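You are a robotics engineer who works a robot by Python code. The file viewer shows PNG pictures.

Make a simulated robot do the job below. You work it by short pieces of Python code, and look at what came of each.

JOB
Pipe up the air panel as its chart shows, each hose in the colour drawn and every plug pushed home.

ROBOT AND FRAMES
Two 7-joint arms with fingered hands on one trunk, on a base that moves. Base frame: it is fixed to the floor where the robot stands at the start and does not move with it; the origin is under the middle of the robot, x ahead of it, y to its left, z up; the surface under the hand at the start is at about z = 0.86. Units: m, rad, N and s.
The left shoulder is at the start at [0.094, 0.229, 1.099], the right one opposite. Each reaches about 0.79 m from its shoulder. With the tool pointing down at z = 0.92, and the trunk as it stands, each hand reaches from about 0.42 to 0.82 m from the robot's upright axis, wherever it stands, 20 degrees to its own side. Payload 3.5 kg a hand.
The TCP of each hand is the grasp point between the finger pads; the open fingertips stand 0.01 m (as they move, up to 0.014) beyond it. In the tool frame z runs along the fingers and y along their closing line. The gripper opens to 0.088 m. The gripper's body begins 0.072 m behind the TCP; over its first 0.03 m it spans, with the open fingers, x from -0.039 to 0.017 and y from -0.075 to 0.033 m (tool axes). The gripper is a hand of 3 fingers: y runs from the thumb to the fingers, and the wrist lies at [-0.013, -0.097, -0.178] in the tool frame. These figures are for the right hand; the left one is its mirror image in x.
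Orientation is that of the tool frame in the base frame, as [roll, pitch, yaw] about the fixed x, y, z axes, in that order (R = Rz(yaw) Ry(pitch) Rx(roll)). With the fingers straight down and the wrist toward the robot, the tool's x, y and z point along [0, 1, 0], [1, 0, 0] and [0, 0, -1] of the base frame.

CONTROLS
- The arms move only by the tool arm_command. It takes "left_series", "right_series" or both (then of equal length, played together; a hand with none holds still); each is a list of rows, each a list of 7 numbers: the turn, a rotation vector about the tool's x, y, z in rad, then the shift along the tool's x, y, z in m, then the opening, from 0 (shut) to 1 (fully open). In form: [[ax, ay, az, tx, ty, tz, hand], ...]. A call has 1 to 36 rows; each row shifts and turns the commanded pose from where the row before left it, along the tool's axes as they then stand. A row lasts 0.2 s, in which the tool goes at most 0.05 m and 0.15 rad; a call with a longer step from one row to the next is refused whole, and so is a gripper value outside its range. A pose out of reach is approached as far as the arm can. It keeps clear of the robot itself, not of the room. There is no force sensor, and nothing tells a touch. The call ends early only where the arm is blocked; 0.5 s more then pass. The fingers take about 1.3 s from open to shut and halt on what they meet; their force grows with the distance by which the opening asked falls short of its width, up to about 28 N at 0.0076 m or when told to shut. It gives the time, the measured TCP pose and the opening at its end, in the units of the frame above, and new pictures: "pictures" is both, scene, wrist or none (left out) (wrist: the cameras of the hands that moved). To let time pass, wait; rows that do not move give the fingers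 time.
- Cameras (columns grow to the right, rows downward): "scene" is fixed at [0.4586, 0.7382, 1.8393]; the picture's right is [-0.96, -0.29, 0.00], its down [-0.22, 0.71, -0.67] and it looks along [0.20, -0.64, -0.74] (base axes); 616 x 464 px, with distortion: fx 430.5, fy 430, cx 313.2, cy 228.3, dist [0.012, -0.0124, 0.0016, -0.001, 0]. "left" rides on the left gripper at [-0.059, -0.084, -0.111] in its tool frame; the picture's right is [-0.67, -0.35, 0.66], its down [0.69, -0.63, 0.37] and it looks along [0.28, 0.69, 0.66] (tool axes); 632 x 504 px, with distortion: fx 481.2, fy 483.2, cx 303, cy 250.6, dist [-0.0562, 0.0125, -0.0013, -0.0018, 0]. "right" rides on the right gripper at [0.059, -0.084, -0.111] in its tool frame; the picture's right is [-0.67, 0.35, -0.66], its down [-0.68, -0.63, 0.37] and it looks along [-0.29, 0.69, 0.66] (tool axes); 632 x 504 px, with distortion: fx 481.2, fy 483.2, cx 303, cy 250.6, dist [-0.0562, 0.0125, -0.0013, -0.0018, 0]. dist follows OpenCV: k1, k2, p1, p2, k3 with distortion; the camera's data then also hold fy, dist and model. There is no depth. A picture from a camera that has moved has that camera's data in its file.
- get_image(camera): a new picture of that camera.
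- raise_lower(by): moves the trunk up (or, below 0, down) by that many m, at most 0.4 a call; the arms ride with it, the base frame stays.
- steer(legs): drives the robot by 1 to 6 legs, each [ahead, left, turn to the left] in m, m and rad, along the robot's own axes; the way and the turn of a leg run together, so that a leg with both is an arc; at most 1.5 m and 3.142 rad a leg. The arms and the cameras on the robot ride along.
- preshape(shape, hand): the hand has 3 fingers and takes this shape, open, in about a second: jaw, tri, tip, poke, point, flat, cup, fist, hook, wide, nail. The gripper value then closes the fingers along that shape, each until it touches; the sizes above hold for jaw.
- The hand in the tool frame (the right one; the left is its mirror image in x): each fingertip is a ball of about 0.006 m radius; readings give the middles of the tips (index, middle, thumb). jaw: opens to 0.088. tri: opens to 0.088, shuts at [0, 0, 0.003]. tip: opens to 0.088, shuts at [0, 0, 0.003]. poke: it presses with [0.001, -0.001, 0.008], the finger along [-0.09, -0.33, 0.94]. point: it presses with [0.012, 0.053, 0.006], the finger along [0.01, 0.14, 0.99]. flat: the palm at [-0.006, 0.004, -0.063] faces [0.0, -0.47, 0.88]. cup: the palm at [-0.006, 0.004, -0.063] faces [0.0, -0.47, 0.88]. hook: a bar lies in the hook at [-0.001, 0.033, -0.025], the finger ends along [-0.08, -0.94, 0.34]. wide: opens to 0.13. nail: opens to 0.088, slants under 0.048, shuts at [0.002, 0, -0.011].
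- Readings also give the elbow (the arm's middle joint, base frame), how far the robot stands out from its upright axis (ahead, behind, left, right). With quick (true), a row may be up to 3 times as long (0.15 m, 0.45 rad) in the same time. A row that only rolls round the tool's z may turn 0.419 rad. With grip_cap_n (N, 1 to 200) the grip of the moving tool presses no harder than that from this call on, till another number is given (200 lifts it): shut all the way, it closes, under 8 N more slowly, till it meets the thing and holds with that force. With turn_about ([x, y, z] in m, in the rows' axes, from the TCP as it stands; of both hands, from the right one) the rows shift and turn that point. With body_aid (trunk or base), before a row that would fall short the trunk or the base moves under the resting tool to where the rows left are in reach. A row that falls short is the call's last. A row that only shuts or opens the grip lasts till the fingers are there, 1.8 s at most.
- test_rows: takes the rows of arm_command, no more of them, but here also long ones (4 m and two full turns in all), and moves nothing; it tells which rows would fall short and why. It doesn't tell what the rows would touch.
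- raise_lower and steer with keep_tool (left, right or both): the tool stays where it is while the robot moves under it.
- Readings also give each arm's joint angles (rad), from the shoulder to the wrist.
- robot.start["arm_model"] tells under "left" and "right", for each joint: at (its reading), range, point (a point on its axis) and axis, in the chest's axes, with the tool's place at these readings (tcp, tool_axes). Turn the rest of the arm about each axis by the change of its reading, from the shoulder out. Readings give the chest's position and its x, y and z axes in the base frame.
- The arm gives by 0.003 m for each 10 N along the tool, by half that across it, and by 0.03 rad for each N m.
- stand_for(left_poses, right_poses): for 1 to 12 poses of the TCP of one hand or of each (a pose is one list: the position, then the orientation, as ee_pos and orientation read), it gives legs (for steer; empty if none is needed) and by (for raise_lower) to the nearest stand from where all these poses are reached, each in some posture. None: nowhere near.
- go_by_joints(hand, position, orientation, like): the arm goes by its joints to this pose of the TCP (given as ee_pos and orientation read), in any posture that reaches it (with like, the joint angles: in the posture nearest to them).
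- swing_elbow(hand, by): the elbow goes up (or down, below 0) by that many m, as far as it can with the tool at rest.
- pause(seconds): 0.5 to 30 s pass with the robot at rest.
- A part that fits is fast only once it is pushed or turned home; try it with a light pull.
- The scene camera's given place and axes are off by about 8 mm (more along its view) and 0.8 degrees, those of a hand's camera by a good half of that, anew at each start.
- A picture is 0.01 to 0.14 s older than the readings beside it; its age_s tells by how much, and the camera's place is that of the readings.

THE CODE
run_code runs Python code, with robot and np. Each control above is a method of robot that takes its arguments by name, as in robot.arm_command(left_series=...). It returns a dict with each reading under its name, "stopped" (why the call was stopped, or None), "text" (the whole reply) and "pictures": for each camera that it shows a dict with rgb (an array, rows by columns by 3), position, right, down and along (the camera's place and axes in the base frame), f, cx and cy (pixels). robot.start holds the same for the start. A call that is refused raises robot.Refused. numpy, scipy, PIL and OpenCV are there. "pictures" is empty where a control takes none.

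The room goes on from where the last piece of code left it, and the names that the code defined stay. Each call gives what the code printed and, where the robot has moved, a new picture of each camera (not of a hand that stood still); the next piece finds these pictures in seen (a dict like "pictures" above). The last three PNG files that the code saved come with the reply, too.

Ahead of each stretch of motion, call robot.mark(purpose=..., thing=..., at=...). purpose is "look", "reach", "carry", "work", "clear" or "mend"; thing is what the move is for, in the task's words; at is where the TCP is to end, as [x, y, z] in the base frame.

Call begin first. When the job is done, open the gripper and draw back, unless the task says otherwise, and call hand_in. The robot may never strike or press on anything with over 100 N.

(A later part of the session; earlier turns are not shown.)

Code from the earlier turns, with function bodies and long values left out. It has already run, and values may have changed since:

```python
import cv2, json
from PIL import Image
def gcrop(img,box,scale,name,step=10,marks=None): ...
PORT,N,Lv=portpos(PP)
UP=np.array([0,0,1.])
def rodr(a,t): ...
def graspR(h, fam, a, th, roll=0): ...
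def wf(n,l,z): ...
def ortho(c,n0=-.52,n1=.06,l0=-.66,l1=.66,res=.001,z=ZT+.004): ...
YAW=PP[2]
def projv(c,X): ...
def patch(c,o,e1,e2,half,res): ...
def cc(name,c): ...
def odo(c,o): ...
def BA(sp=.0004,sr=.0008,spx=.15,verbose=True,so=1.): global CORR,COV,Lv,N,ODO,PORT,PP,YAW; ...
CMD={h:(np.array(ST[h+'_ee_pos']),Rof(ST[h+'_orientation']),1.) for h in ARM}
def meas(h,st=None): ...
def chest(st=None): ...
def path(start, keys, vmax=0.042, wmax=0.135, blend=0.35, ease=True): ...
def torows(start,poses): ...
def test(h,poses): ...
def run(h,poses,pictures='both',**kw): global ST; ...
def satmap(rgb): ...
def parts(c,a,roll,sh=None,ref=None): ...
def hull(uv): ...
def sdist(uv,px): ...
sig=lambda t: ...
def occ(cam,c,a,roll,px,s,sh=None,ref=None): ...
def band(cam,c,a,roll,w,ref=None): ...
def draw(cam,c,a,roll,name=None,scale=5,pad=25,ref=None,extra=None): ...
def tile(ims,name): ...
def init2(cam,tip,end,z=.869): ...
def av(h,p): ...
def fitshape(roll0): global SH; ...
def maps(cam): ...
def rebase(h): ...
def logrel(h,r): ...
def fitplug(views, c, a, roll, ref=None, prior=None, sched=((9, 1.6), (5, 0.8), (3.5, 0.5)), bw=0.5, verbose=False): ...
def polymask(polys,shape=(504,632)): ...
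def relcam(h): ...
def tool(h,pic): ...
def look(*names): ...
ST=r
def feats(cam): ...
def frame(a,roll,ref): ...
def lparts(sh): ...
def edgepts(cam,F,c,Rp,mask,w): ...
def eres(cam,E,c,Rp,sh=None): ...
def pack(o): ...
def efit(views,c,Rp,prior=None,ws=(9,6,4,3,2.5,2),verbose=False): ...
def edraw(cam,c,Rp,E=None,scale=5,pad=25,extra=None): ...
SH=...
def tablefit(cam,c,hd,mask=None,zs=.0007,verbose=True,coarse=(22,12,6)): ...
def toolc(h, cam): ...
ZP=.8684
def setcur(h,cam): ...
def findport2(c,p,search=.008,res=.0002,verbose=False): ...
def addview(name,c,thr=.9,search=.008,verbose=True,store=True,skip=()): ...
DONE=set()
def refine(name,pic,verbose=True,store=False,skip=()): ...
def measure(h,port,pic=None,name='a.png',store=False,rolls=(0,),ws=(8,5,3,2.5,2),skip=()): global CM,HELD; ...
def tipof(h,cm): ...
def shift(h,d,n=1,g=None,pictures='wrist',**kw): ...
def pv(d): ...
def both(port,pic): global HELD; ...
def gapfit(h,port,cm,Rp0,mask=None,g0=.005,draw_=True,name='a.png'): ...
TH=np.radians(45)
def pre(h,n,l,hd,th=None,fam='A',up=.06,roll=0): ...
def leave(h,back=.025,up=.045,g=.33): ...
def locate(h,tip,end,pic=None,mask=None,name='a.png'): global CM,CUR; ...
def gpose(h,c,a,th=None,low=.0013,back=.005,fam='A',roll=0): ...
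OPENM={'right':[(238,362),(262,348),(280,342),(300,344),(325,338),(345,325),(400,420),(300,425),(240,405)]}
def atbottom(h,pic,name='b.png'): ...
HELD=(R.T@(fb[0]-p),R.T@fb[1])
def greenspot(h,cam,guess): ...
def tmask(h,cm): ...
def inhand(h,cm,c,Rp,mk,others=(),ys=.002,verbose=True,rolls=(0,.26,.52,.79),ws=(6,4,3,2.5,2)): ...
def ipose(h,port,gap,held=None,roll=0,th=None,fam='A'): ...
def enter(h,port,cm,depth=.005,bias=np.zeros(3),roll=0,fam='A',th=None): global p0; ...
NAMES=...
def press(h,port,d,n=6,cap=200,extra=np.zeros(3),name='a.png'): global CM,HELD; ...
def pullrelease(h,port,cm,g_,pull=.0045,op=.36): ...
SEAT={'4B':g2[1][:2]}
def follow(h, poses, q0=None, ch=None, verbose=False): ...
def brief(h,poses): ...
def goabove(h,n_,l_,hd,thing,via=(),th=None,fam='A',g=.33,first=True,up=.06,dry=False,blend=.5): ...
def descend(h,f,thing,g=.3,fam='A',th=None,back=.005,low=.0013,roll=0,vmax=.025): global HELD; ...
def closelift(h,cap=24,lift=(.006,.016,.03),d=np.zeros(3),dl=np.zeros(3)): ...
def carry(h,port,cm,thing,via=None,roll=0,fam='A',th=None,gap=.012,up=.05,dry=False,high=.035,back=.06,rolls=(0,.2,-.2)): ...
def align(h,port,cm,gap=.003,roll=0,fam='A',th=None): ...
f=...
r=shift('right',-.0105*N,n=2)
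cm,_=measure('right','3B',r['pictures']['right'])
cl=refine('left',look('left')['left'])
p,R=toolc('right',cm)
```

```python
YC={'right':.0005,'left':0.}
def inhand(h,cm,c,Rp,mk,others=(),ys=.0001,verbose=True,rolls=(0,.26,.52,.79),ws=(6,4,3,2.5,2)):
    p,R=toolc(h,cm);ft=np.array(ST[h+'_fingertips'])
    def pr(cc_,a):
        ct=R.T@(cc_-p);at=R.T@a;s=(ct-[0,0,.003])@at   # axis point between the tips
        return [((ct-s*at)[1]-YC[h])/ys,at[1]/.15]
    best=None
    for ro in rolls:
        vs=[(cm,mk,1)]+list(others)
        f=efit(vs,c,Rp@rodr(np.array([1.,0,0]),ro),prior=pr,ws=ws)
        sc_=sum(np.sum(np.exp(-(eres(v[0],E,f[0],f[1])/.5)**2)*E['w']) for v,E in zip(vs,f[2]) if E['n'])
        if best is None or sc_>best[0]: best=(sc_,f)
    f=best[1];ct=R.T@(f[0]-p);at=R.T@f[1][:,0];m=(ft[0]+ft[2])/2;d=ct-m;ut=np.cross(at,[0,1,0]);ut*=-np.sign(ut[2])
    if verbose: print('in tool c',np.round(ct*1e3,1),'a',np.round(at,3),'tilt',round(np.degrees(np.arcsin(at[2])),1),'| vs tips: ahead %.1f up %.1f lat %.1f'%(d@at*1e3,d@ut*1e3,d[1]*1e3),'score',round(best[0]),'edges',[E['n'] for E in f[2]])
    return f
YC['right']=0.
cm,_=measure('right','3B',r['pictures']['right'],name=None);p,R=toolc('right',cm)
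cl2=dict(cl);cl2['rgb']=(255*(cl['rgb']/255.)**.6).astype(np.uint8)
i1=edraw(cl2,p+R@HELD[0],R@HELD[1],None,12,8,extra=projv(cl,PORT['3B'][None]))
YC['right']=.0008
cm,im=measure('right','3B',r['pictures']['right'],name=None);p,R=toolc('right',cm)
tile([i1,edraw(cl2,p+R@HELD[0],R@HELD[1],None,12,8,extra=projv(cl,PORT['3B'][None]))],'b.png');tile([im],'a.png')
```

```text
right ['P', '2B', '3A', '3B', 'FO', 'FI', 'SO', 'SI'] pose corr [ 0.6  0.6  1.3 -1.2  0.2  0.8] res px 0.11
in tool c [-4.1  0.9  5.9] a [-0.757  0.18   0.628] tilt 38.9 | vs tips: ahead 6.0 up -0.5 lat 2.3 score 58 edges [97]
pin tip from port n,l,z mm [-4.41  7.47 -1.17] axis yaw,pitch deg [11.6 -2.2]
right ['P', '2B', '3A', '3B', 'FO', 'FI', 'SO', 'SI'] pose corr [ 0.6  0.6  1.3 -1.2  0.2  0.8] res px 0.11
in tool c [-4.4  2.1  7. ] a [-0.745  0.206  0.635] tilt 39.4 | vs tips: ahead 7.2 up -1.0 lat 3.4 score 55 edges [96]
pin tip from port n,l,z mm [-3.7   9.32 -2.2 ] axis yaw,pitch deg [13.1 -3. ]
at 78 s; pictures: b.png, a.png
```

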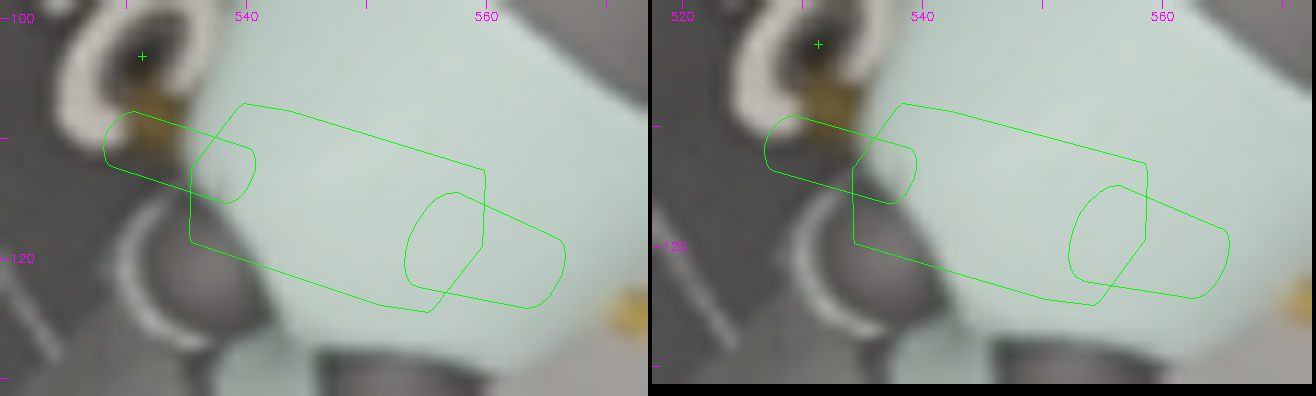

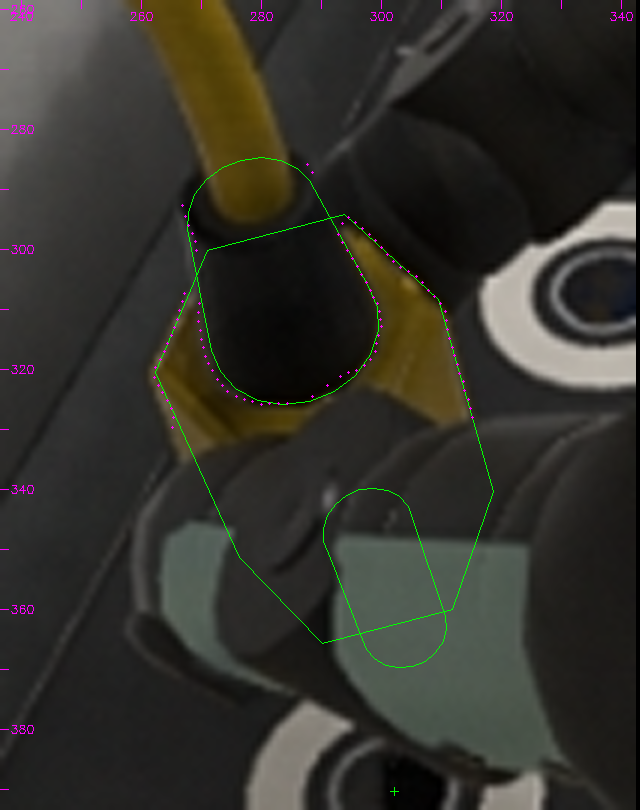

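```python
BIAS={'right':.002,'left':.002}
def inhand(h,cm,c,Rp,mk,others=(),ys=.002,verbose=True,rolls=(0,.26,.52,.79),ws=(6,4,3,2.5,2),bias=None):
    p,R=toolc(h,cm);ft=np.array(ST[h+'_fingertips'])
    pr=lambda cc_,a:[((R.T@(cc_-p))[1]+.001)/ys,(R.T@a)[1]/.1]
    best=None
    for ro in rolls:
        vs=[(cm,mk,1)]+list(others)
        f=efit(vs,c,Rp@rodr(np.array([1.,0,0]),ro),prior=pr,ws=ws)
        sc_=sum(np.sum(np.exp(-(eres(v[0],E,f[0],f[1])/.5)**2)*E['w']) for v,E in zip(vs,f[2]) if E['n'])
        if best is None or sc_>best[0]: best=(sc_,f)
    f=best[1];d=f[0]+f[1][:,0]*.02-cm['position'];f=(f[0]+d/np.linalg.norm(d)*(BIAS[h] if bias is None else bias),f[1],f[2])
    ct=R.T@(f[0]-p);at=R.T@f[1][:,0];m=(ft[0]+ft[2])/2;d=ct-m;ut=np.cross(at,[0,1,0]);ut*=-np.sign(ut[2])
    if verbose: print('in tool c',np.round(ct*1e3,1),'a',np.round(at,3),'tilt',round(np.degrees(np.arcsin(at[2])),1),'| vs tips: ahead %.1f up %.1f lat %.1f'%(d@at*1e3,d@ut*1e3,d[1]*1e3),'score',round(best[0]),'edges',[E['n'] for E in f[2]])
    return f
def other(h,cm,port,name='b.png',scale=14):
    o='left' if h=='right' else 'right';cl=refine(o,look(o)[o],verbose=False);p,R=toolc(h,cm);c,Rp=p+R@HELD[0],R@HELD[1]
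    cl2=dict(cl);cl2['rgb']=(255*(cl['rgb']/255.)**.6).astype(np.uint8);uv=projv(cl,PORT[port])
    if not(5<uv[0]<627 and 5<uv[1]<499): print('not in view of',o);return
    box=(uv[0]-16,uv[1]-16,uv[0]+24,uv[1]+24);a=gcrop(cl2['rgb'],box,scale,None);b=a.copy();x0,y0=max(int(box[0]),0),max(int(box[1]),0)
    for X in lparts(SH): cv2.polylines(b,[((hull(projv(cl,c+X@Rp.T))-[x0,y0]+.5)*scale).astype(np.int32)],True,(0,255,0),1)
    print('px per mm n,l,z',[np.round(projv(cl,PORT[port]+.001*e)-uv,2) for e in (N,Lv,UP)]);tile([a,b],name);return cl
HELD=(np.array([-.0035,-.0013,.0039]),HELD[1])
cm,_=measure('right','3B',r['pictures']['right'],name=None)
cm=align('right','3B',cm,gap=.0025);other('right',cm,'3B');
```

```text
right ['P', '2B', '3A', '3B', 'FO', 'FI', 'SO', 'SI'] pose corr [ 0.6  0.6  1.3 -1.2  0.2  0.8] res px 0.11
in tool c [-4.3 -0.4  5.2] a [-0.783  0.121  0.61 ] tilt 37.6 | vs tips: ahead 5.5 up 0.1 lat 0.9 score 56 edges [98]
pin tip from port n,l,z mm [-4.31  4.54  0.37] axis yaw,pitch deg [ 8.2 -0.5]
right t 78.9 rows 3 stopped None err n,l,z mm [-1.3  1.5  1.5] rot mrad [-4.5 -1.7 -0.7] open 0.0101 q [ 1.62  0.87 -1.23  1.56  1.46 -0.84 -0.27]
right ['P', '2B', '3A', '3B', 'FO', 'FI', 'SO', 'SI'] pose corr [ 0.4  0.3 -0.1 -0.2 -0.3  0.6] res px 0.15
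in tool c [-2.9 -0.2  6.4] a [-0.754  0.025  0.656] tilt 41.0 | vs tips: ahead 6.2 up -0.1 lat 1.8 score 56 edges [94]
pin tip from port n,l,z mm [-3.42 -0.83 -2.11] axis yaw,pitch deg [-5.3 -3. ]
px per mm n,l,z [array([-0.55, -0.35]), array([-0.64,  0.62]), array([-0.27, -0.47])]
at 80 s; pictures: scene, right, a.png, b.png
```

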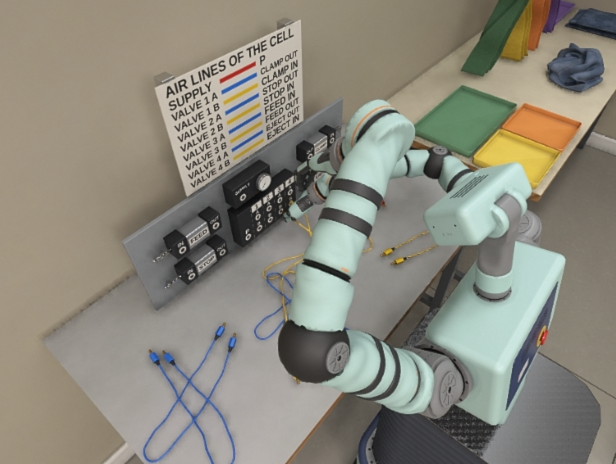

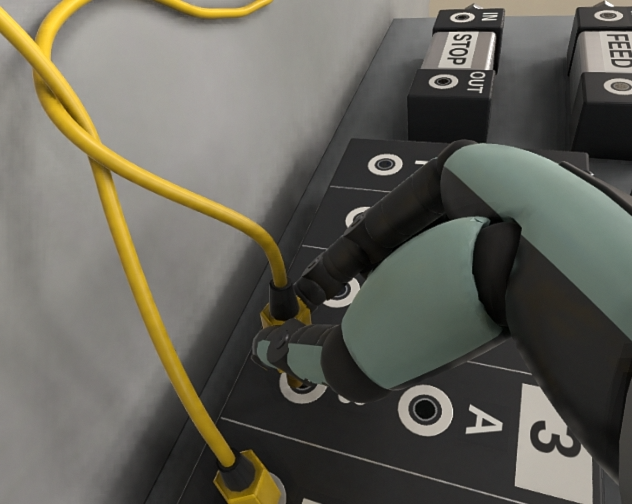

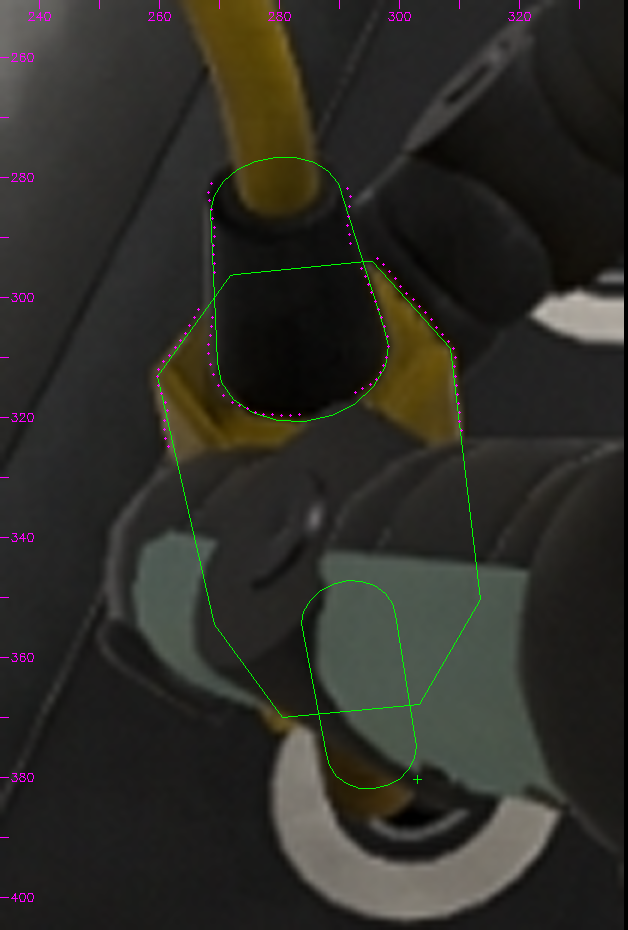

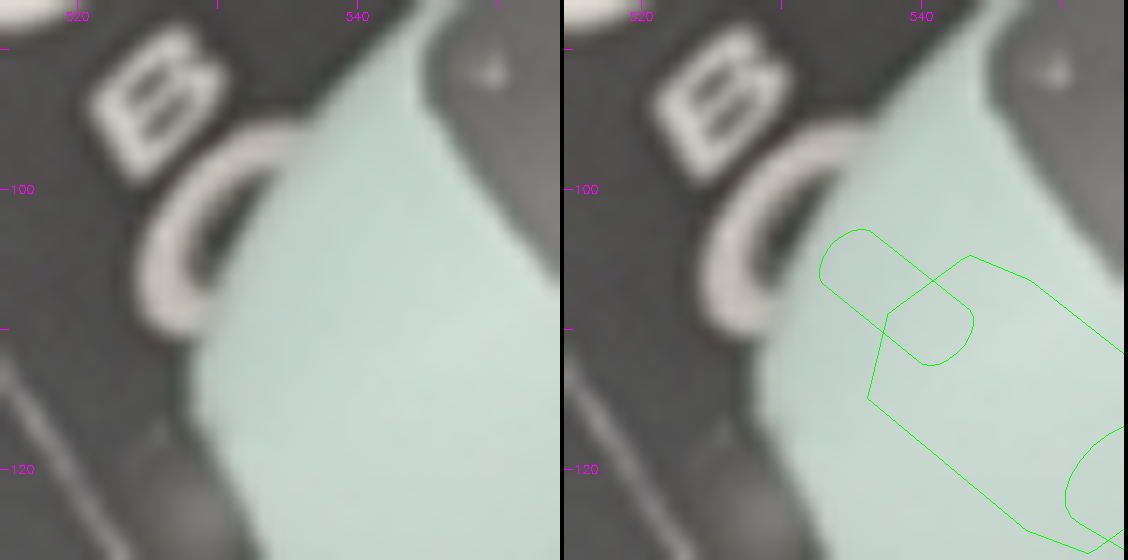

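```python
_edgepts=edgepts
def edgepts(cam,F,c,Rp,mask,w):
    return [(e[:6]+(e[6]*PINW,) if e[0]==1 else e) for e in _edgepts(cam,F,c,Rp,mask,w)]
PINW=1.
def outside(cm,c,Rp,mk):
    # coloured pixels near the pin that the model does not cover, and model pixels that are not coloured
    LP=lparts(SH);U=[projv(cm,c+X@Rp.T) for X in LP];t=projv(cm,c+Rp[:,0]*(SH[1]/2+SH[3]-.003))
    ys,xs=np.mgrid[int(t[1])-16:int(t[1])+17,int(t[0])-16:int(t[0])+17];ok=(ys>=0)&(ys<504)&(xs>=0)&(xs<632);xs=xs[ok];ys=ys[ok];px=np.c_[xs,ys].astype(float)
    f=cm['rgb'][ys,xs].astype('f');br=(f[:,0]>f[:,2]*1.6+4)&(f[:,0]>f[:,1]*1.12)&(f[:,1]>f[:,2]*1.25)
    d=np.minimum(sdist(U[0],px),sdist(U[1],px));dp=sdist(U[1],px)
    return int((br&(d>1)).sum()),int((~br&(dp<-1.5)&(sdist(U[0],px)>0)&~mk[ys,xs]).sum()),int((br&(dp<0)).sum())
def inhand(h,cm,c,Rp,mk,others=(),ys=.002,verbose=True,rolls=(0,),ws=(6,4,3,2.5,2),bias=None,yaws=(0,-.1,.1)):
    global PINW
    p,R=toolc(h,cm);ft=np.array(ST[h+'_fingertips']);PINW=2.5
    pr=lambda cc_,a:[((R.T@(cc_-p))[1]+.001)/ys,(R.T@a)[1]/.1]
    def one(c,Rp,ws):
        f=efit([(cm,mk,1)],c,Rp,prior=pr,ws=ws);E=f[2][0]
        if not E['n']: return -99,f,None
        o=outside(cm,f[0],f[1],mk);return np.sum(np.exp(-(eres(cm,E,f[0],f[1])/E['w']/.6)**2)*E['w'])-.5*o[0]-.5*o[1],f,o
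    best=max([one(c,Rp@rodr(np.array([1.,0,0]),ro),ws) for ro in rolls],key=lambda t:t[0])
    f=best[1];a=f[1][:,0];piv=f[0]-a*SH[1]/2;ax=np.cross(a,f[0]-cm['position']);ax/=np.linalg.norm(ax)
    for y in yaws[1:]:
        Q=rodr(ax,y);t=one(piv+Q@(f[0]-piv),Q@f[1],(4,3,2.5,2))
        if t[0]>best[0]: best=t
    PINW=1.
    f=best[1];d=f[0]+f[1][:,0]*.02-cm['position'];f=(f[0]+d/np.linalg.norm(d)*(BIAS[h] if bias is None else bias),f[1],f[2])
    ct=R.T@(f[0]-p);at=R.T@f[1][:,0];m=(ft[0]+ft[2])/2;d=ct-m;ut=np.cross(at,[0,1,0]);ut*=-np.sign(ut[2])
    if verbose: print('in tool c',np.round(ct*1e3,1),'a',np.round(at,3),'tilt',round(np.degrees(np.arcsin(at[2])),1),'| vs tips: ahead %.1f up %.1f lat %.1f'%(d@at*1e3,d@ut*1e3,d[1]*1e3),'score',round(best[0]),'edges',f[2][0]['n'],'pin edges',int((f[2][0]['j']==1).sum()),'pin px out/miss/in',best[2])
    return f
pic=look('right')['right']
cm,_=measure('right','3B',pic)
```

```text
right ['P', '2B', '3A', '3B', 'FO', 'FI', 'SO', 'SI'] pose corr [ 0.4  0.3 -0.1 -0.2 -0.2  0.4] res px 0.14
in tool c [-2.9 -1.4  5.5] a [-0.762 -0.026  0.647] tilt 40.3 | vs tips: ahead 5.5 up 0.5 lat 0.6 score 76 edges 105 pin edges 11 pin px out/miss/in (2, 0, 123)
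pin tip from port n,l,z mm [-4.06 -3.46 -1.1 ] axis yaw,pitch deg [-8.2 -2.3]
at 80 s; pictures: a.png
```

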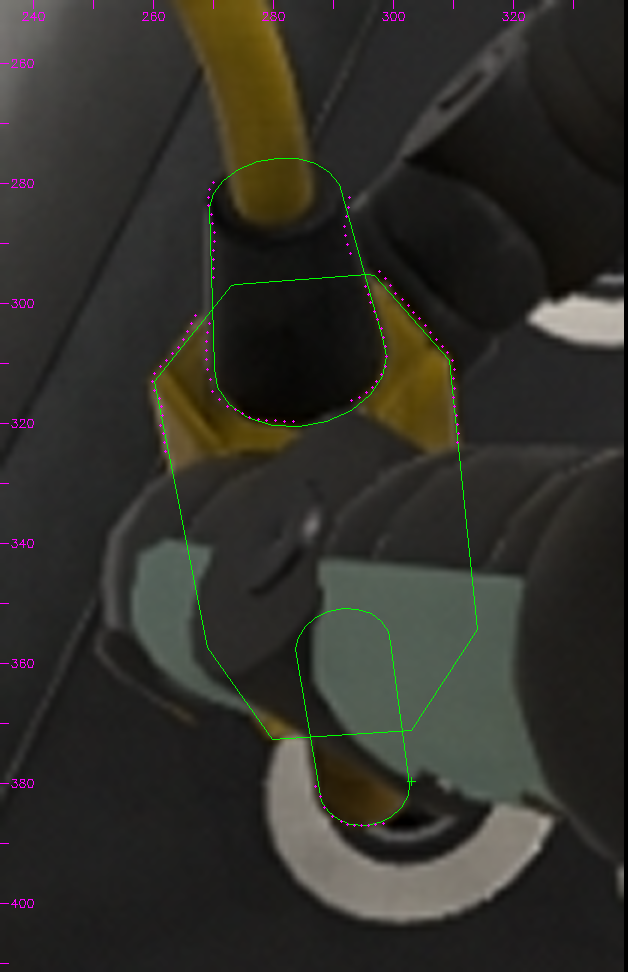

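```python
cm=align('right','3B',cm,gap=.003)
```

```text
right t 80.8 rows 3 stopped None err n,l,z mm [-0.6 -1.5 -1.2] rot mrad [-0.5  0.1  2. ] open 0.0102 q [ 1.58  0.88 -1.19  1.53  1.61 -0.77 -0.59]
right ['P', '2B', '3A', '3B', 'FO', 'FI', 'SO', 'SI'] pose corr [ 1.6 -0.7  0.2 -1.4 -0.7  0.3] res px 0.13
in tool c [-2.9 -1.4  5.7] a [-0.76  -0.034  0.649] tilt 40.5 | vs tips: ahead 5.7 up 0.4 lat 0.6 score 80 edges 109 pin edges 13 pin px out/miss/in (1, 0, 138)
pin tip from port n,l,z mm [-2.22 -0.91 -0.88] axis yaw,pitch deg [-0.5 -0.2]
at 81 s; pictures: scene, right, a.png
```

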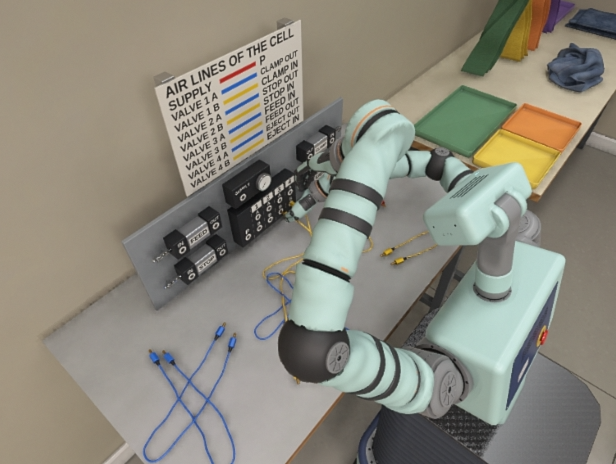

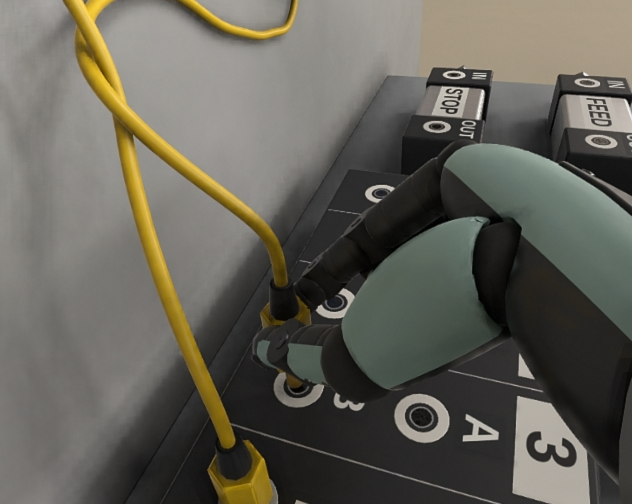

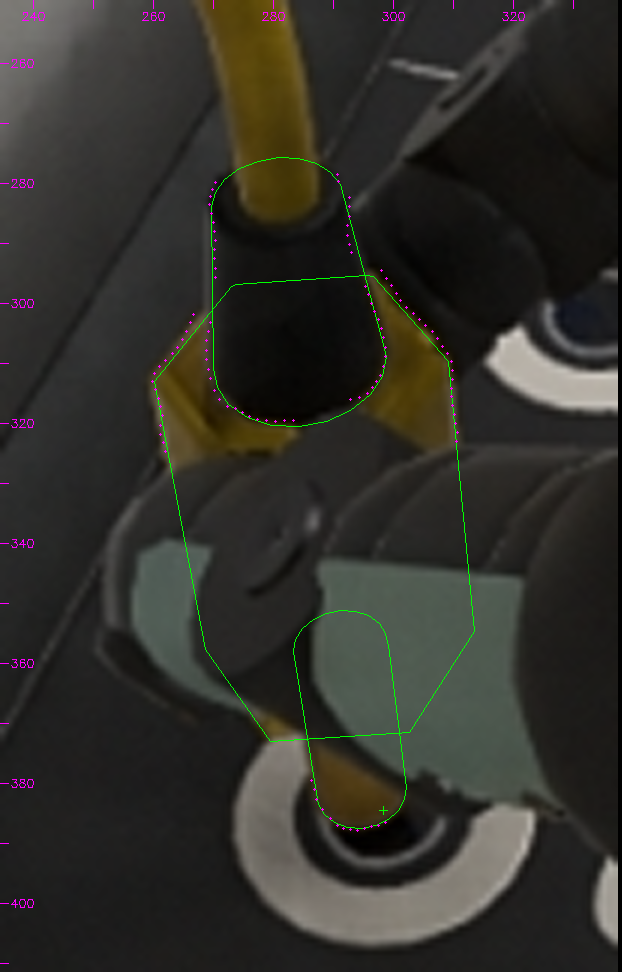

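```python
def enter(h,port,cm,depth=.003,bias=np.zeros(3),k=1.):
    setcur(h,cm);p,R,g=CMD[h];e=PORT[port]-tipof(h,cm);gap=e@N;lat=(e-gap*N)*k+bias
    n1=max(1,int(np.ceil((gap-.0015)/.006)));d1=max(gap-.0015,0)
    ps=[(p+lat*min(1,(i+1)/max(n1-1,1))+d1*N*(i+1)/n1,R,0) for i in range(n1)]+[(p+lat+N*(d1+(gap+depth-d1)*(i+1)/2),R,0) for i in range(2)]
    robot.mark(purpose='work',thing=f'push the plug home in port {NAMES[port]}',at=list(p+lat+(gap+.0146)*N))
    r=run(h,ps,pictures='wrist');logrel(h,r);print(np.array(r[h+'_fingertips'])[[0,2]].ravel()*1e3)
    cm,im=measure(h,port,r['pictures'][h]);print('lag',pv(CMD[h][0]-toolc(h,cm)[0]));return cm
cm=enter('right','3B',cm,bias=-.0003*Lv)
```

```text
right t 81.7 rows 3 stopped None err n,l,z mm [-0.9 -0.2 -0.2] rot mrad [ 1.8 -0.1  0.6] open 0.0102 q [ 1.58  0.87 -1.19  1.5   1.63 -0.78 -0.61]
[  1.    8.4   2.5   2.4 -12.4   2. ]
right ['P', '2B', '3A', '3B', 'FO', 'FI', 'SO', 'SI'] pose corr [ 0.2  0.4  0.6 -0.9 -1.2 -1. ] res px 0.09
in tool c [-3.  -0.8  6.1] a [-0.757 -0.012  0.653] tilt 40.8 | vs tips: ahead 6.0 up 0.1 lat 1.2 score 63 edges 106 pin edges 5 pin px out/miss/in (3, 0, 91)
pin tip from port n,l,z mm [ 2.92  1.09 -0.66] axis yaw,pitch deg [ 0.7 -0.5]
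lag [ 0.3 -0.2  0.2]
at 82 s; pictures: scene, right, a.png
```

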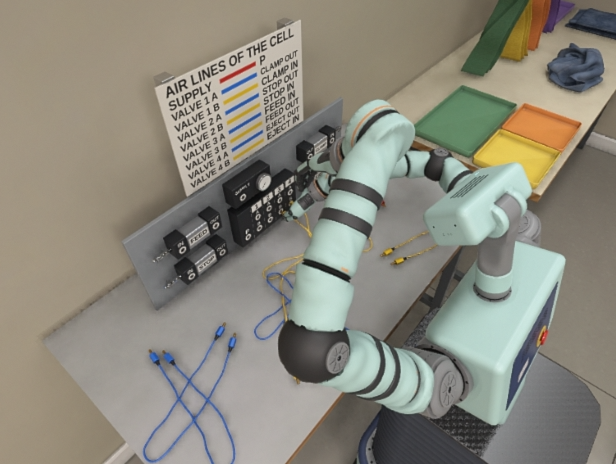

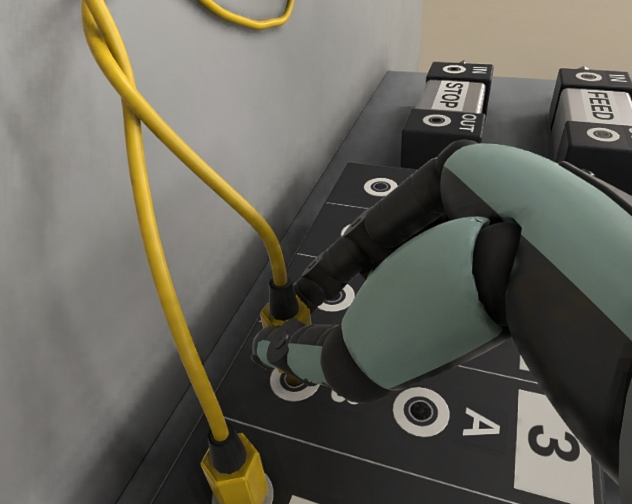

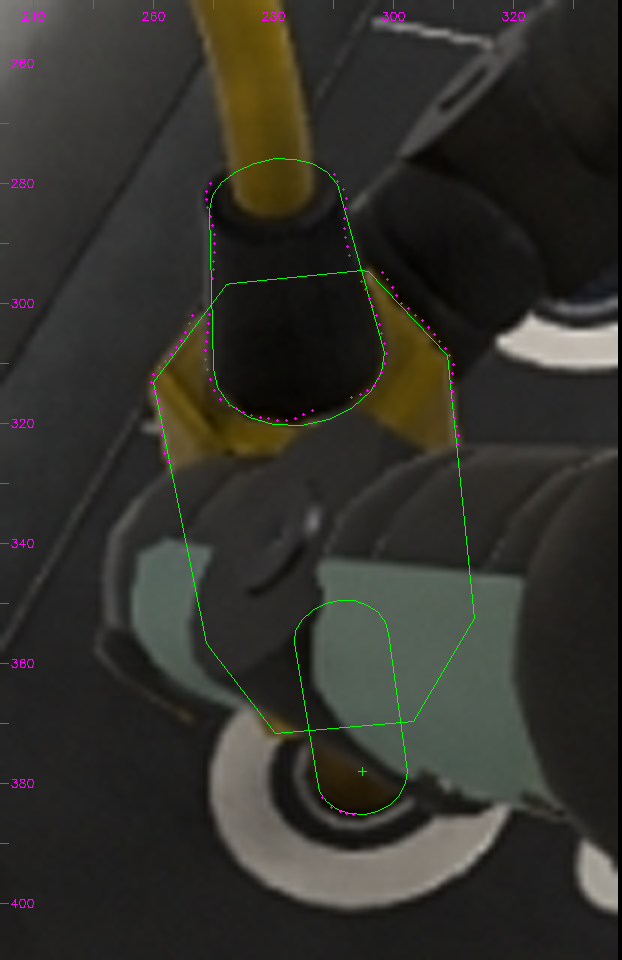

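```python
cm,g=press('right','3B',.0205)
```

```text
right t 83.3 rows 6 stopped None err n,l,z mm [-6.4  0.6 -0.1] rot mrad [-0.4  3.9 -3.2] open 0.0102 q [ 1.58  0.82 -1.17  1.4   1.7  -0.79 -0.72]
[  1.    8.4   2.5   4.  -12.    2.6]
right ['P', '1B', '3A', 'FO', 'FI', 'SO', 'SI'] pose corr [ 0.4  0.5  0.  -1.3 -0.4  0.2] res px 0.05
lag [ 6.3 -0.5 -0.7] tips from face [-13.2   1.8   0.7]
gap mm 0.8 score 59 [-12.8   0.1   0.2]
at 83 s; pictures: scene, right, a.png
```

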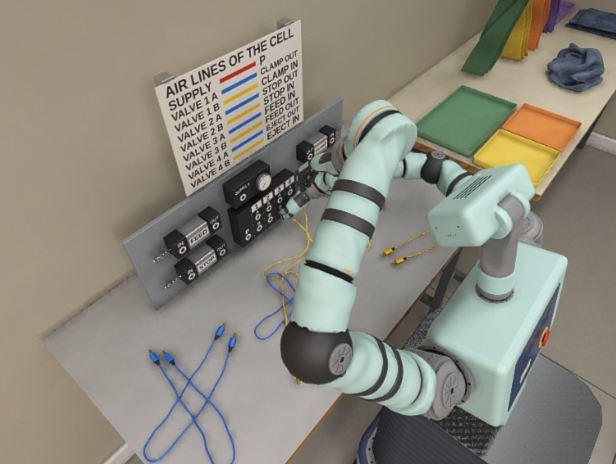

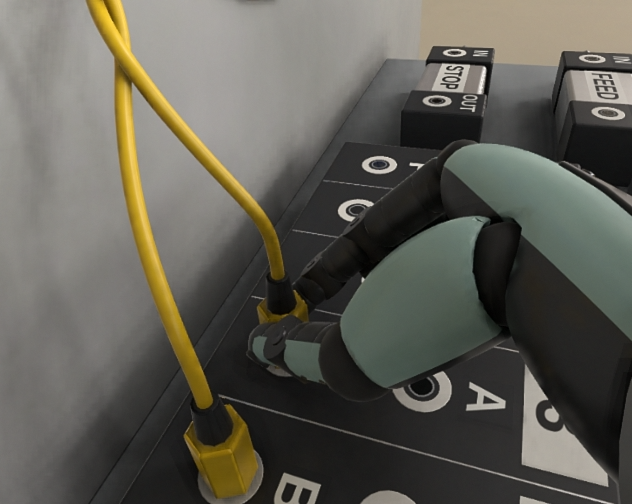

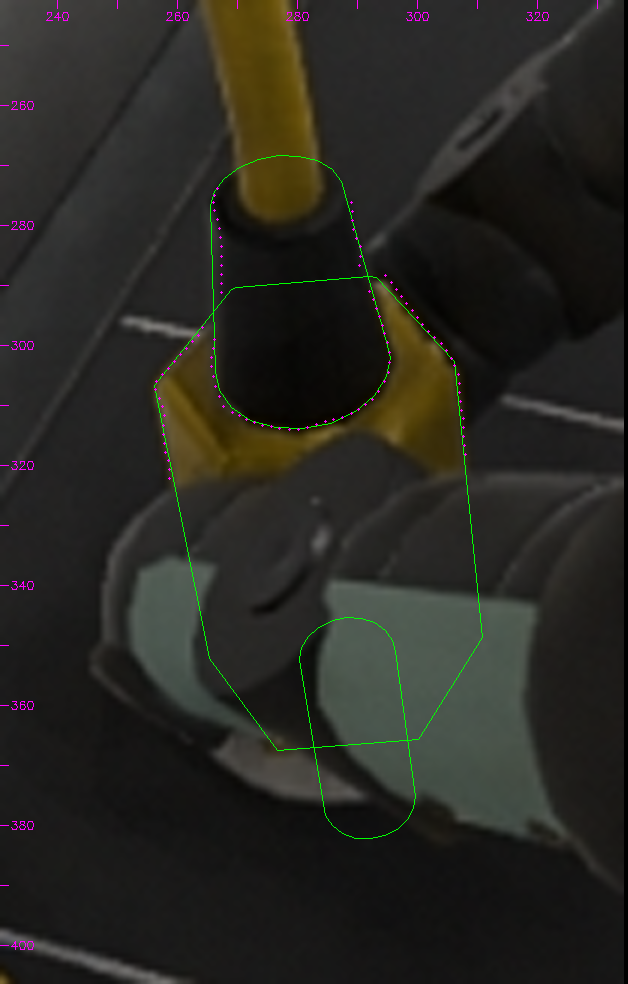

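```python
def pullrelease(h,port,cm,g_,pull=.0045,op=.33):
    p,R=toolc(h,cm);lag=CMD[h][0]-p;d=-lag-pull*N
    robot.mark(purpose='work',thing=f'light pull on the plug in {NAMES[port]}',at=list(CMD[h][0]+d))
    r=shift(h,d,n=3)
    cm=refine(h,r['pictures'][h],verbose=False);p,R=toolc(h,cm);print('pull lag',pv(CMD[h][0]-p))
    mk=tmask(h,cm);g1=gapfit(h,port,cm,g_[1][1],mk,g0=.004,name=None)
    if g1[0]>.003: tile([g1[2]],'a.png');print('NOT HOME');return cm,g1
    ff=efit([(cm,mk,1)],g1[1][0],g1[1][1],prior=lambda c,a:[a@Lv/.02,a[2]/.02],ws=(3,2.5,2));print('free fit off the axis',pv(ff[0]-PORT[port]),'true c in tool',R.T@(g1[1][0]-p)*1e3)
    robot.mark(purpose='clear',thing=f'plug in {NAMES[port]}',at=list(CMD[h][0]))
    r=shift(h,np.zeros(3),g=op)
    DONE.add(port);cm=refine(h,r['pictures'][h],verbose=False);g2=gapfit(h,port,cm,g1[1][1],polymask([OPENM[h]]),g0=.004,name=None);tile([g1[2],g2[2]],'a.png');SEAT[port]=g2[1][:2]
    setcur(h,cm);return cm,g2
cm,g=pullrelease('right','3B',cm,g)
def overview(name='b.png',**kw):
    V=look('left','right','scene');ims=[]
    for k in ('scene','left','right'):
        c=refine(k,V[k],verbose=False) if k!='scene' else cc(k,V[k]);ims.append(ortho(c,z=ZP,**kw))
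    return ims
ims=overview(n0=-.45,n1=0,l0=-.45,l1=.45);Image.fromarray(np.concatenate(ims[:2],0)).save('b.png')
```

```text
right t 84.1 rows 3 stopped None err n,l,z mm [ 1.4 -0.6 -1.5] rot mrad [-0.2 -2.1  0.5] open 0.0098 q [ 1.58  0.84 -1.17  1.44  1.66 -0.78 -0.67]
[  1.    8.4   2.5   1.8 -12.1   2.1]
pull lag [-2.1  0.3  0.6]
gap mm 0.6 score 51 [-12.6   0.    0.1]
free fit off the axis [-13.5  -0.7   0.5] true c in tool [-2.3372 -1.4927  5.2236]
right t 85.6 rows 1 stopped None err n,l,z mm [-0.8  0.  -0.6] rot mrad [-0.2 -2.1  0.5] open 0.0307 q [ 1.58  0.85 -1.17  1.45  1.66 -0.78 -0.66]
[  0.1  19.7   3.2   0.4 -22.    2.5]
gap mm 0.5 score 64 [-12.5   0.    0.1]
at 86 s; pictures: scene, right, a.png, b.png
```

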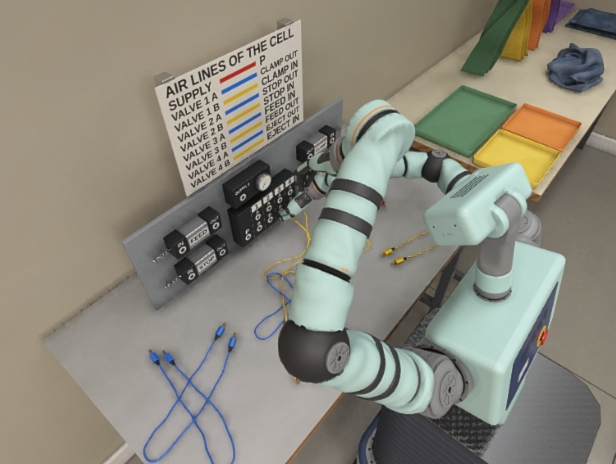

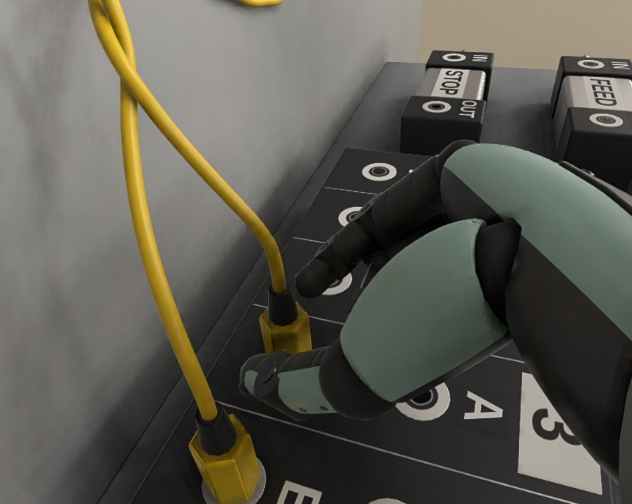

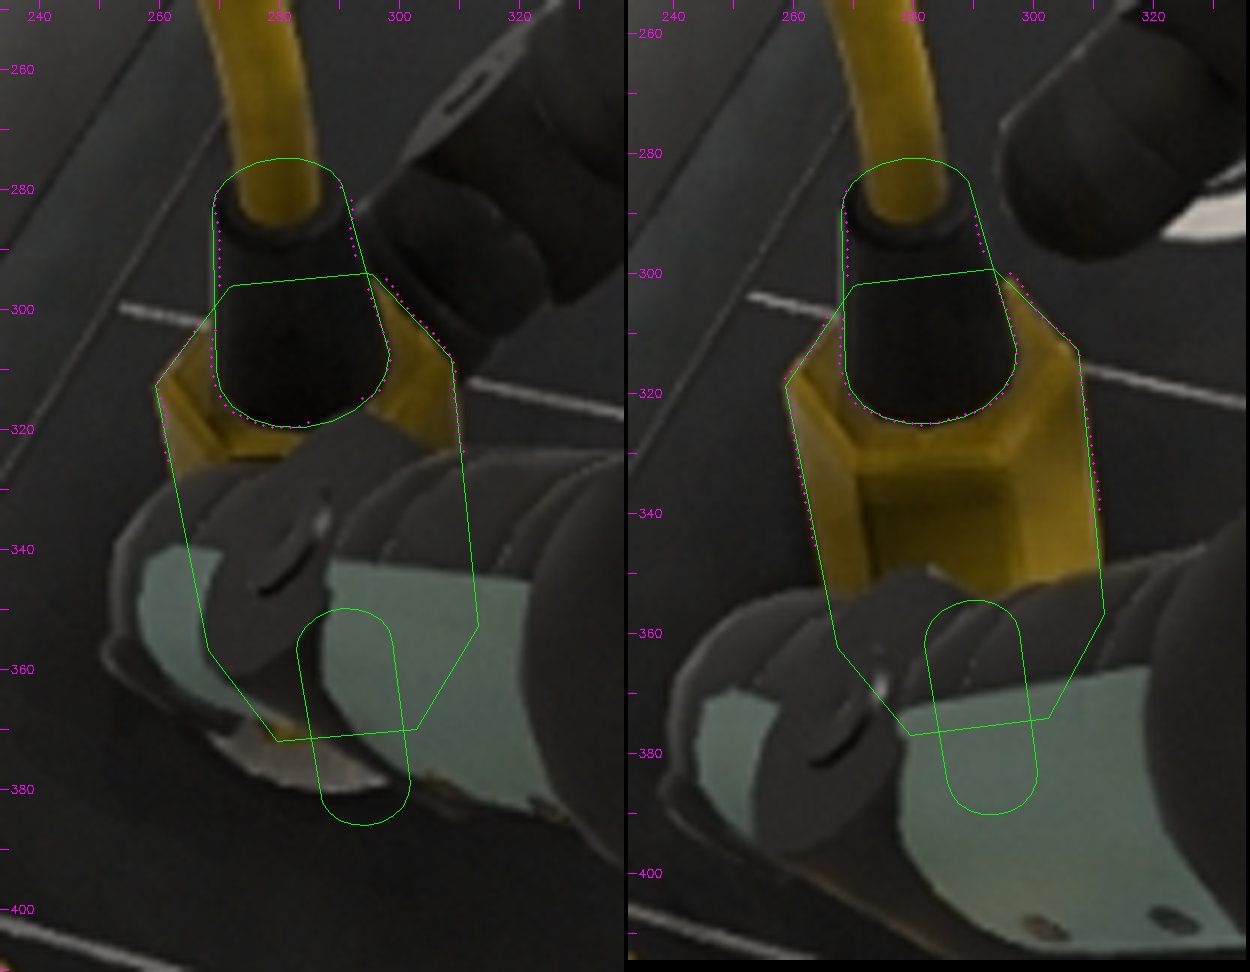

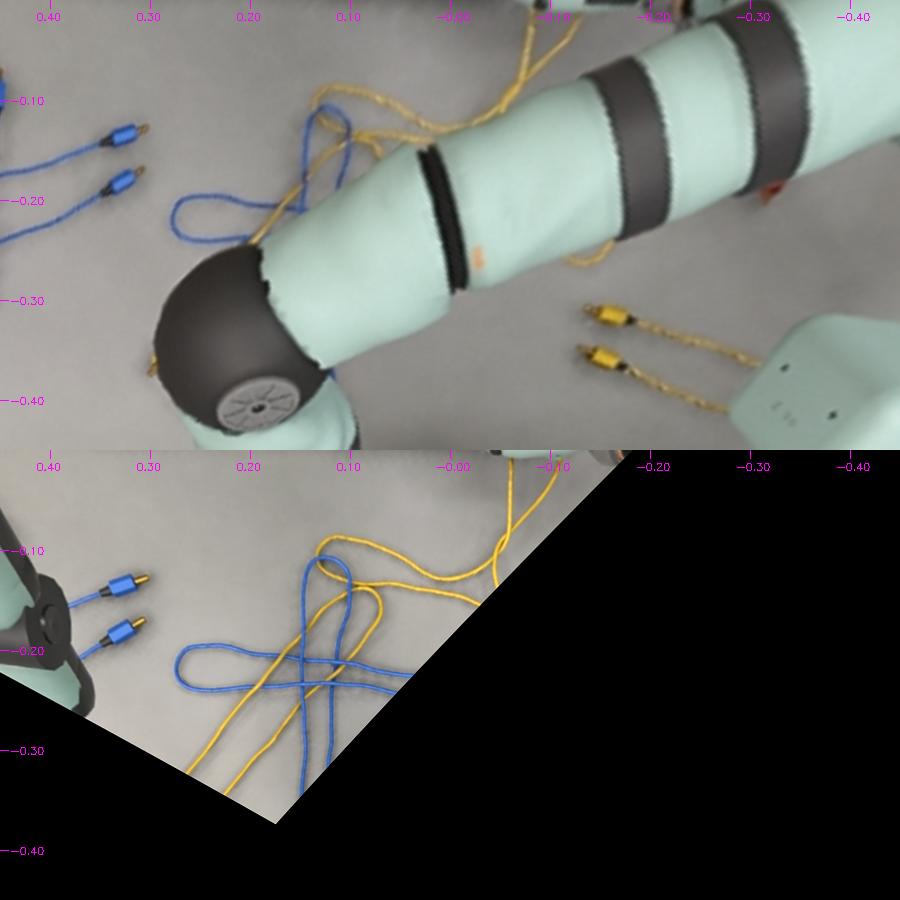

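```python
BIAS={'right':.0015,'left':.0015}
r=goabove('right',-.195,-.145,-112,'second plug of the yellow hose, for FEED OUT',up=.07)
```

```text
18 every row is in reach
right t 90.3 rows 18 stopped None err n,l,z mm [ 1.2 -0.1 -0.4] rot mrad [ 4.3 -5.6 -2.2] open 0.0308 q [ 2.26  0.56 -1.96  1.7   2.34 -2.28  2.37]
elbow [-0.3263 -0.2274  1.2205]
at 90 s; pictures: scene, right
```

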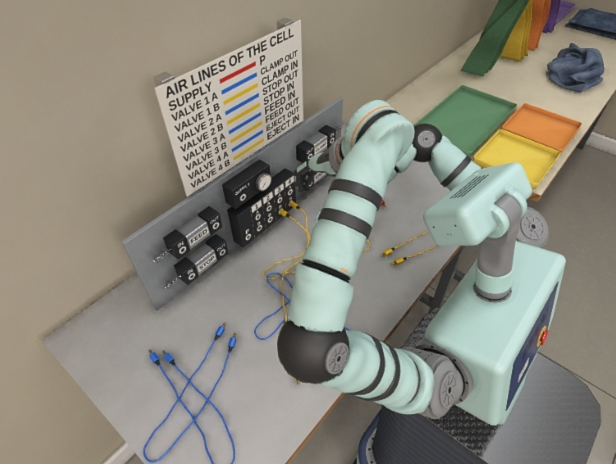

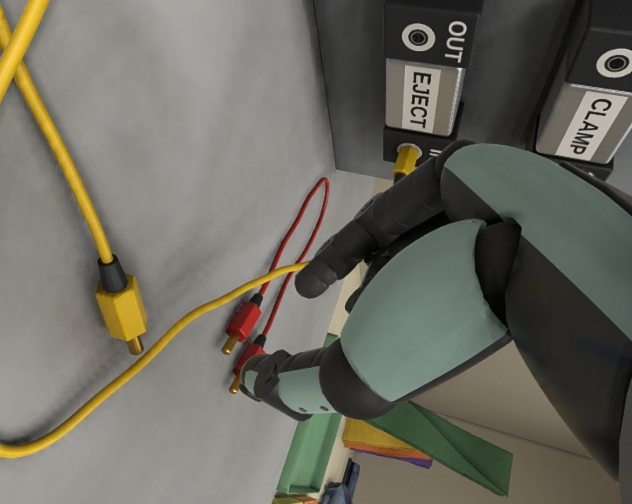

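```python
cm,f=locate('right',(137,351),(108,260),r['pictures']['right'])
cm,fb=descend('right',f,'second plug of the yellow hose, for FEED OUT')
```

```text
right ['CO', 'EO'] pose corr [ 0.   0.7 -1.1 -0.2  0.6  1.1] res px 0.06
plug n,l,z [-0.2005 -0.1517  0.8683] heading -115.3 pitch -0.2 edges 183 rms 0.17
right t 91.5 rows 4 stopped None err n,l,z mm [-0.8  0.  -0.6] rot mrad [-4.3 -4.6 -3.7] open 0.028 q [ 2.13  0.5  -2.01  1.68  2.25 -2.22  2.46]
[[0.0002, 0.0188, 0.0033], [-0.0067, -0.003, -0.0388], [0.0007, -0.0189, 0.0023]] [0.6027, -0.1223, 0.8687]
edges [124] rms [0.3]
plug vs tips: ahead 4.6 left 0.7 up 0.8 yaw 1.2 plug z 0.8682544320538186
at 91 s; pictures: scene, right, a.png, b.png
```

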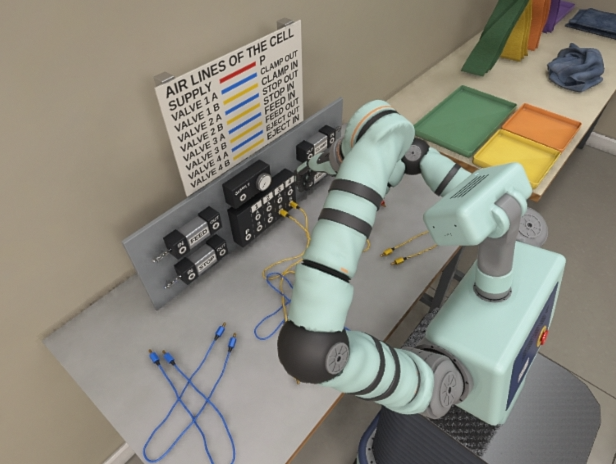

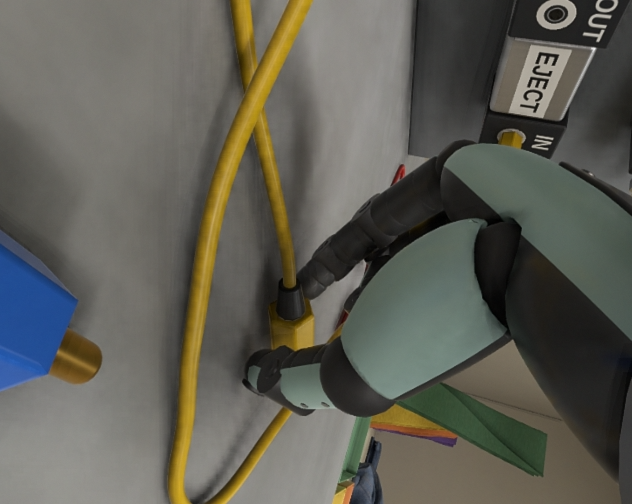

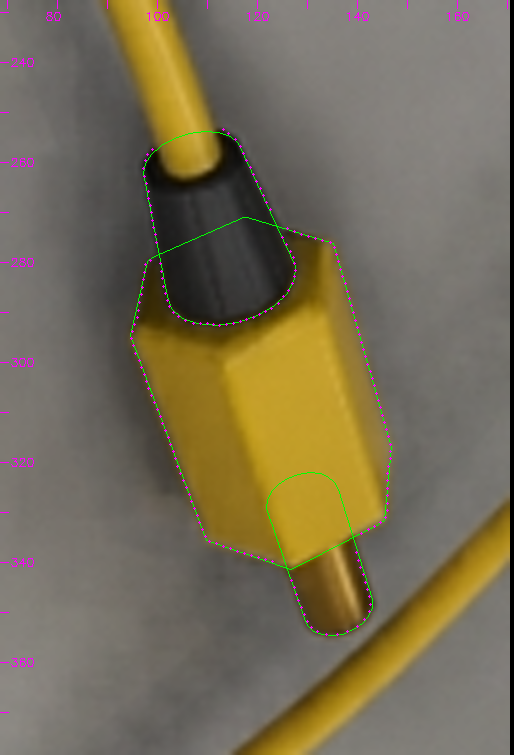

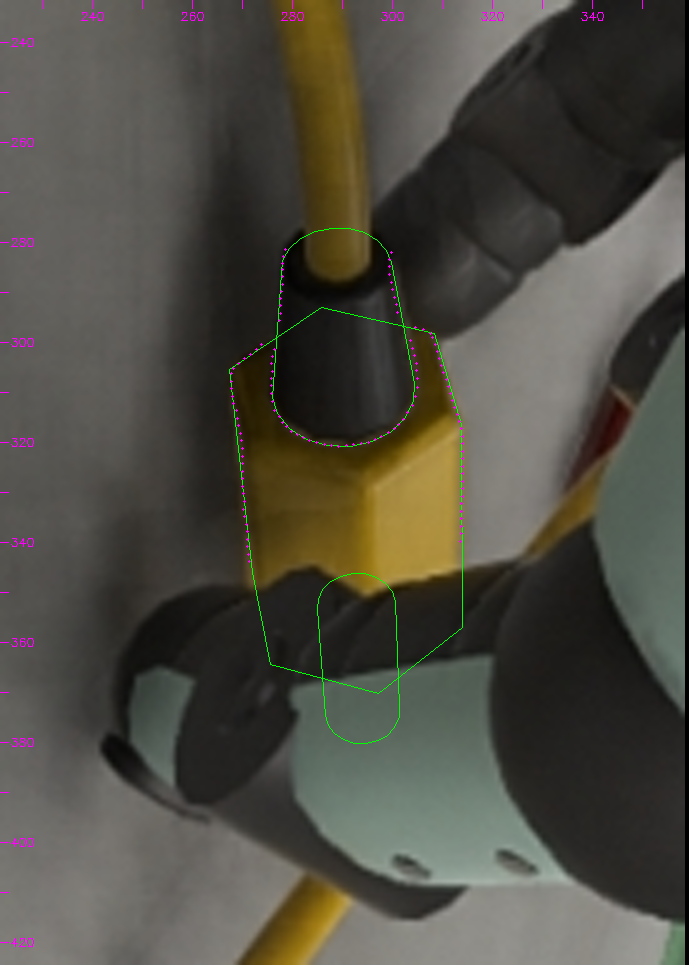

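```python
robot.mark(purpose='carry',thing='yellow plug to FEED OUT, drawing its hose from under the first one',at=list(wf(-.2,-.43,1.08)))
r=closelift('right',lift=(.006,.02,.04))
cm,_=measure('right',None,r['pictures']['right'],rolls=(0,.26,.52,.79))
setcur('right',cm);st=CMD['right']
Ro=graspR('right','A',av(np.radians(-100)+YAW,np.radians(20)),TH)
keys=[(wf(-.215,-.25,.96),st[1],0),(wf(-.2,-.43,1.08),Ro,0)]
ps=path(st,keys,vmax=.038);t=brief('right',ps);print(len(ps),t)
```

```text
right t 94.0 rows 8 stopped None err n,l,z mm [-2.1 -1.4  0.7] rot mrad [-3.3 -2.6 -3.7] open 0.0101 q [ 2.22  0.55 -2.    1.71  2.33 -2.23  2.42]
[[0.0013, 0.009, 0.0025], [-0.0069, -0.0021, -0.0488], [0.0002, -0.0067, 0.0014]]
right ['CI', 'EO'] pose corr [ 0.3 -0.1 -0.3  0.3  0.1  1. ] res px 0.02
in tool c [-3.5 -0.3  5.6] a [-0.771  0.038  0.636] tilt 39.5 | vs tips: ahead 5.6 up -0.1 lat -1.5 score 75 edges 89 pin edges 16 pin px out/miss/in (11, 0, 237)
10 every row is in reach
at 95 s; pictures: scene, right, a.png
```

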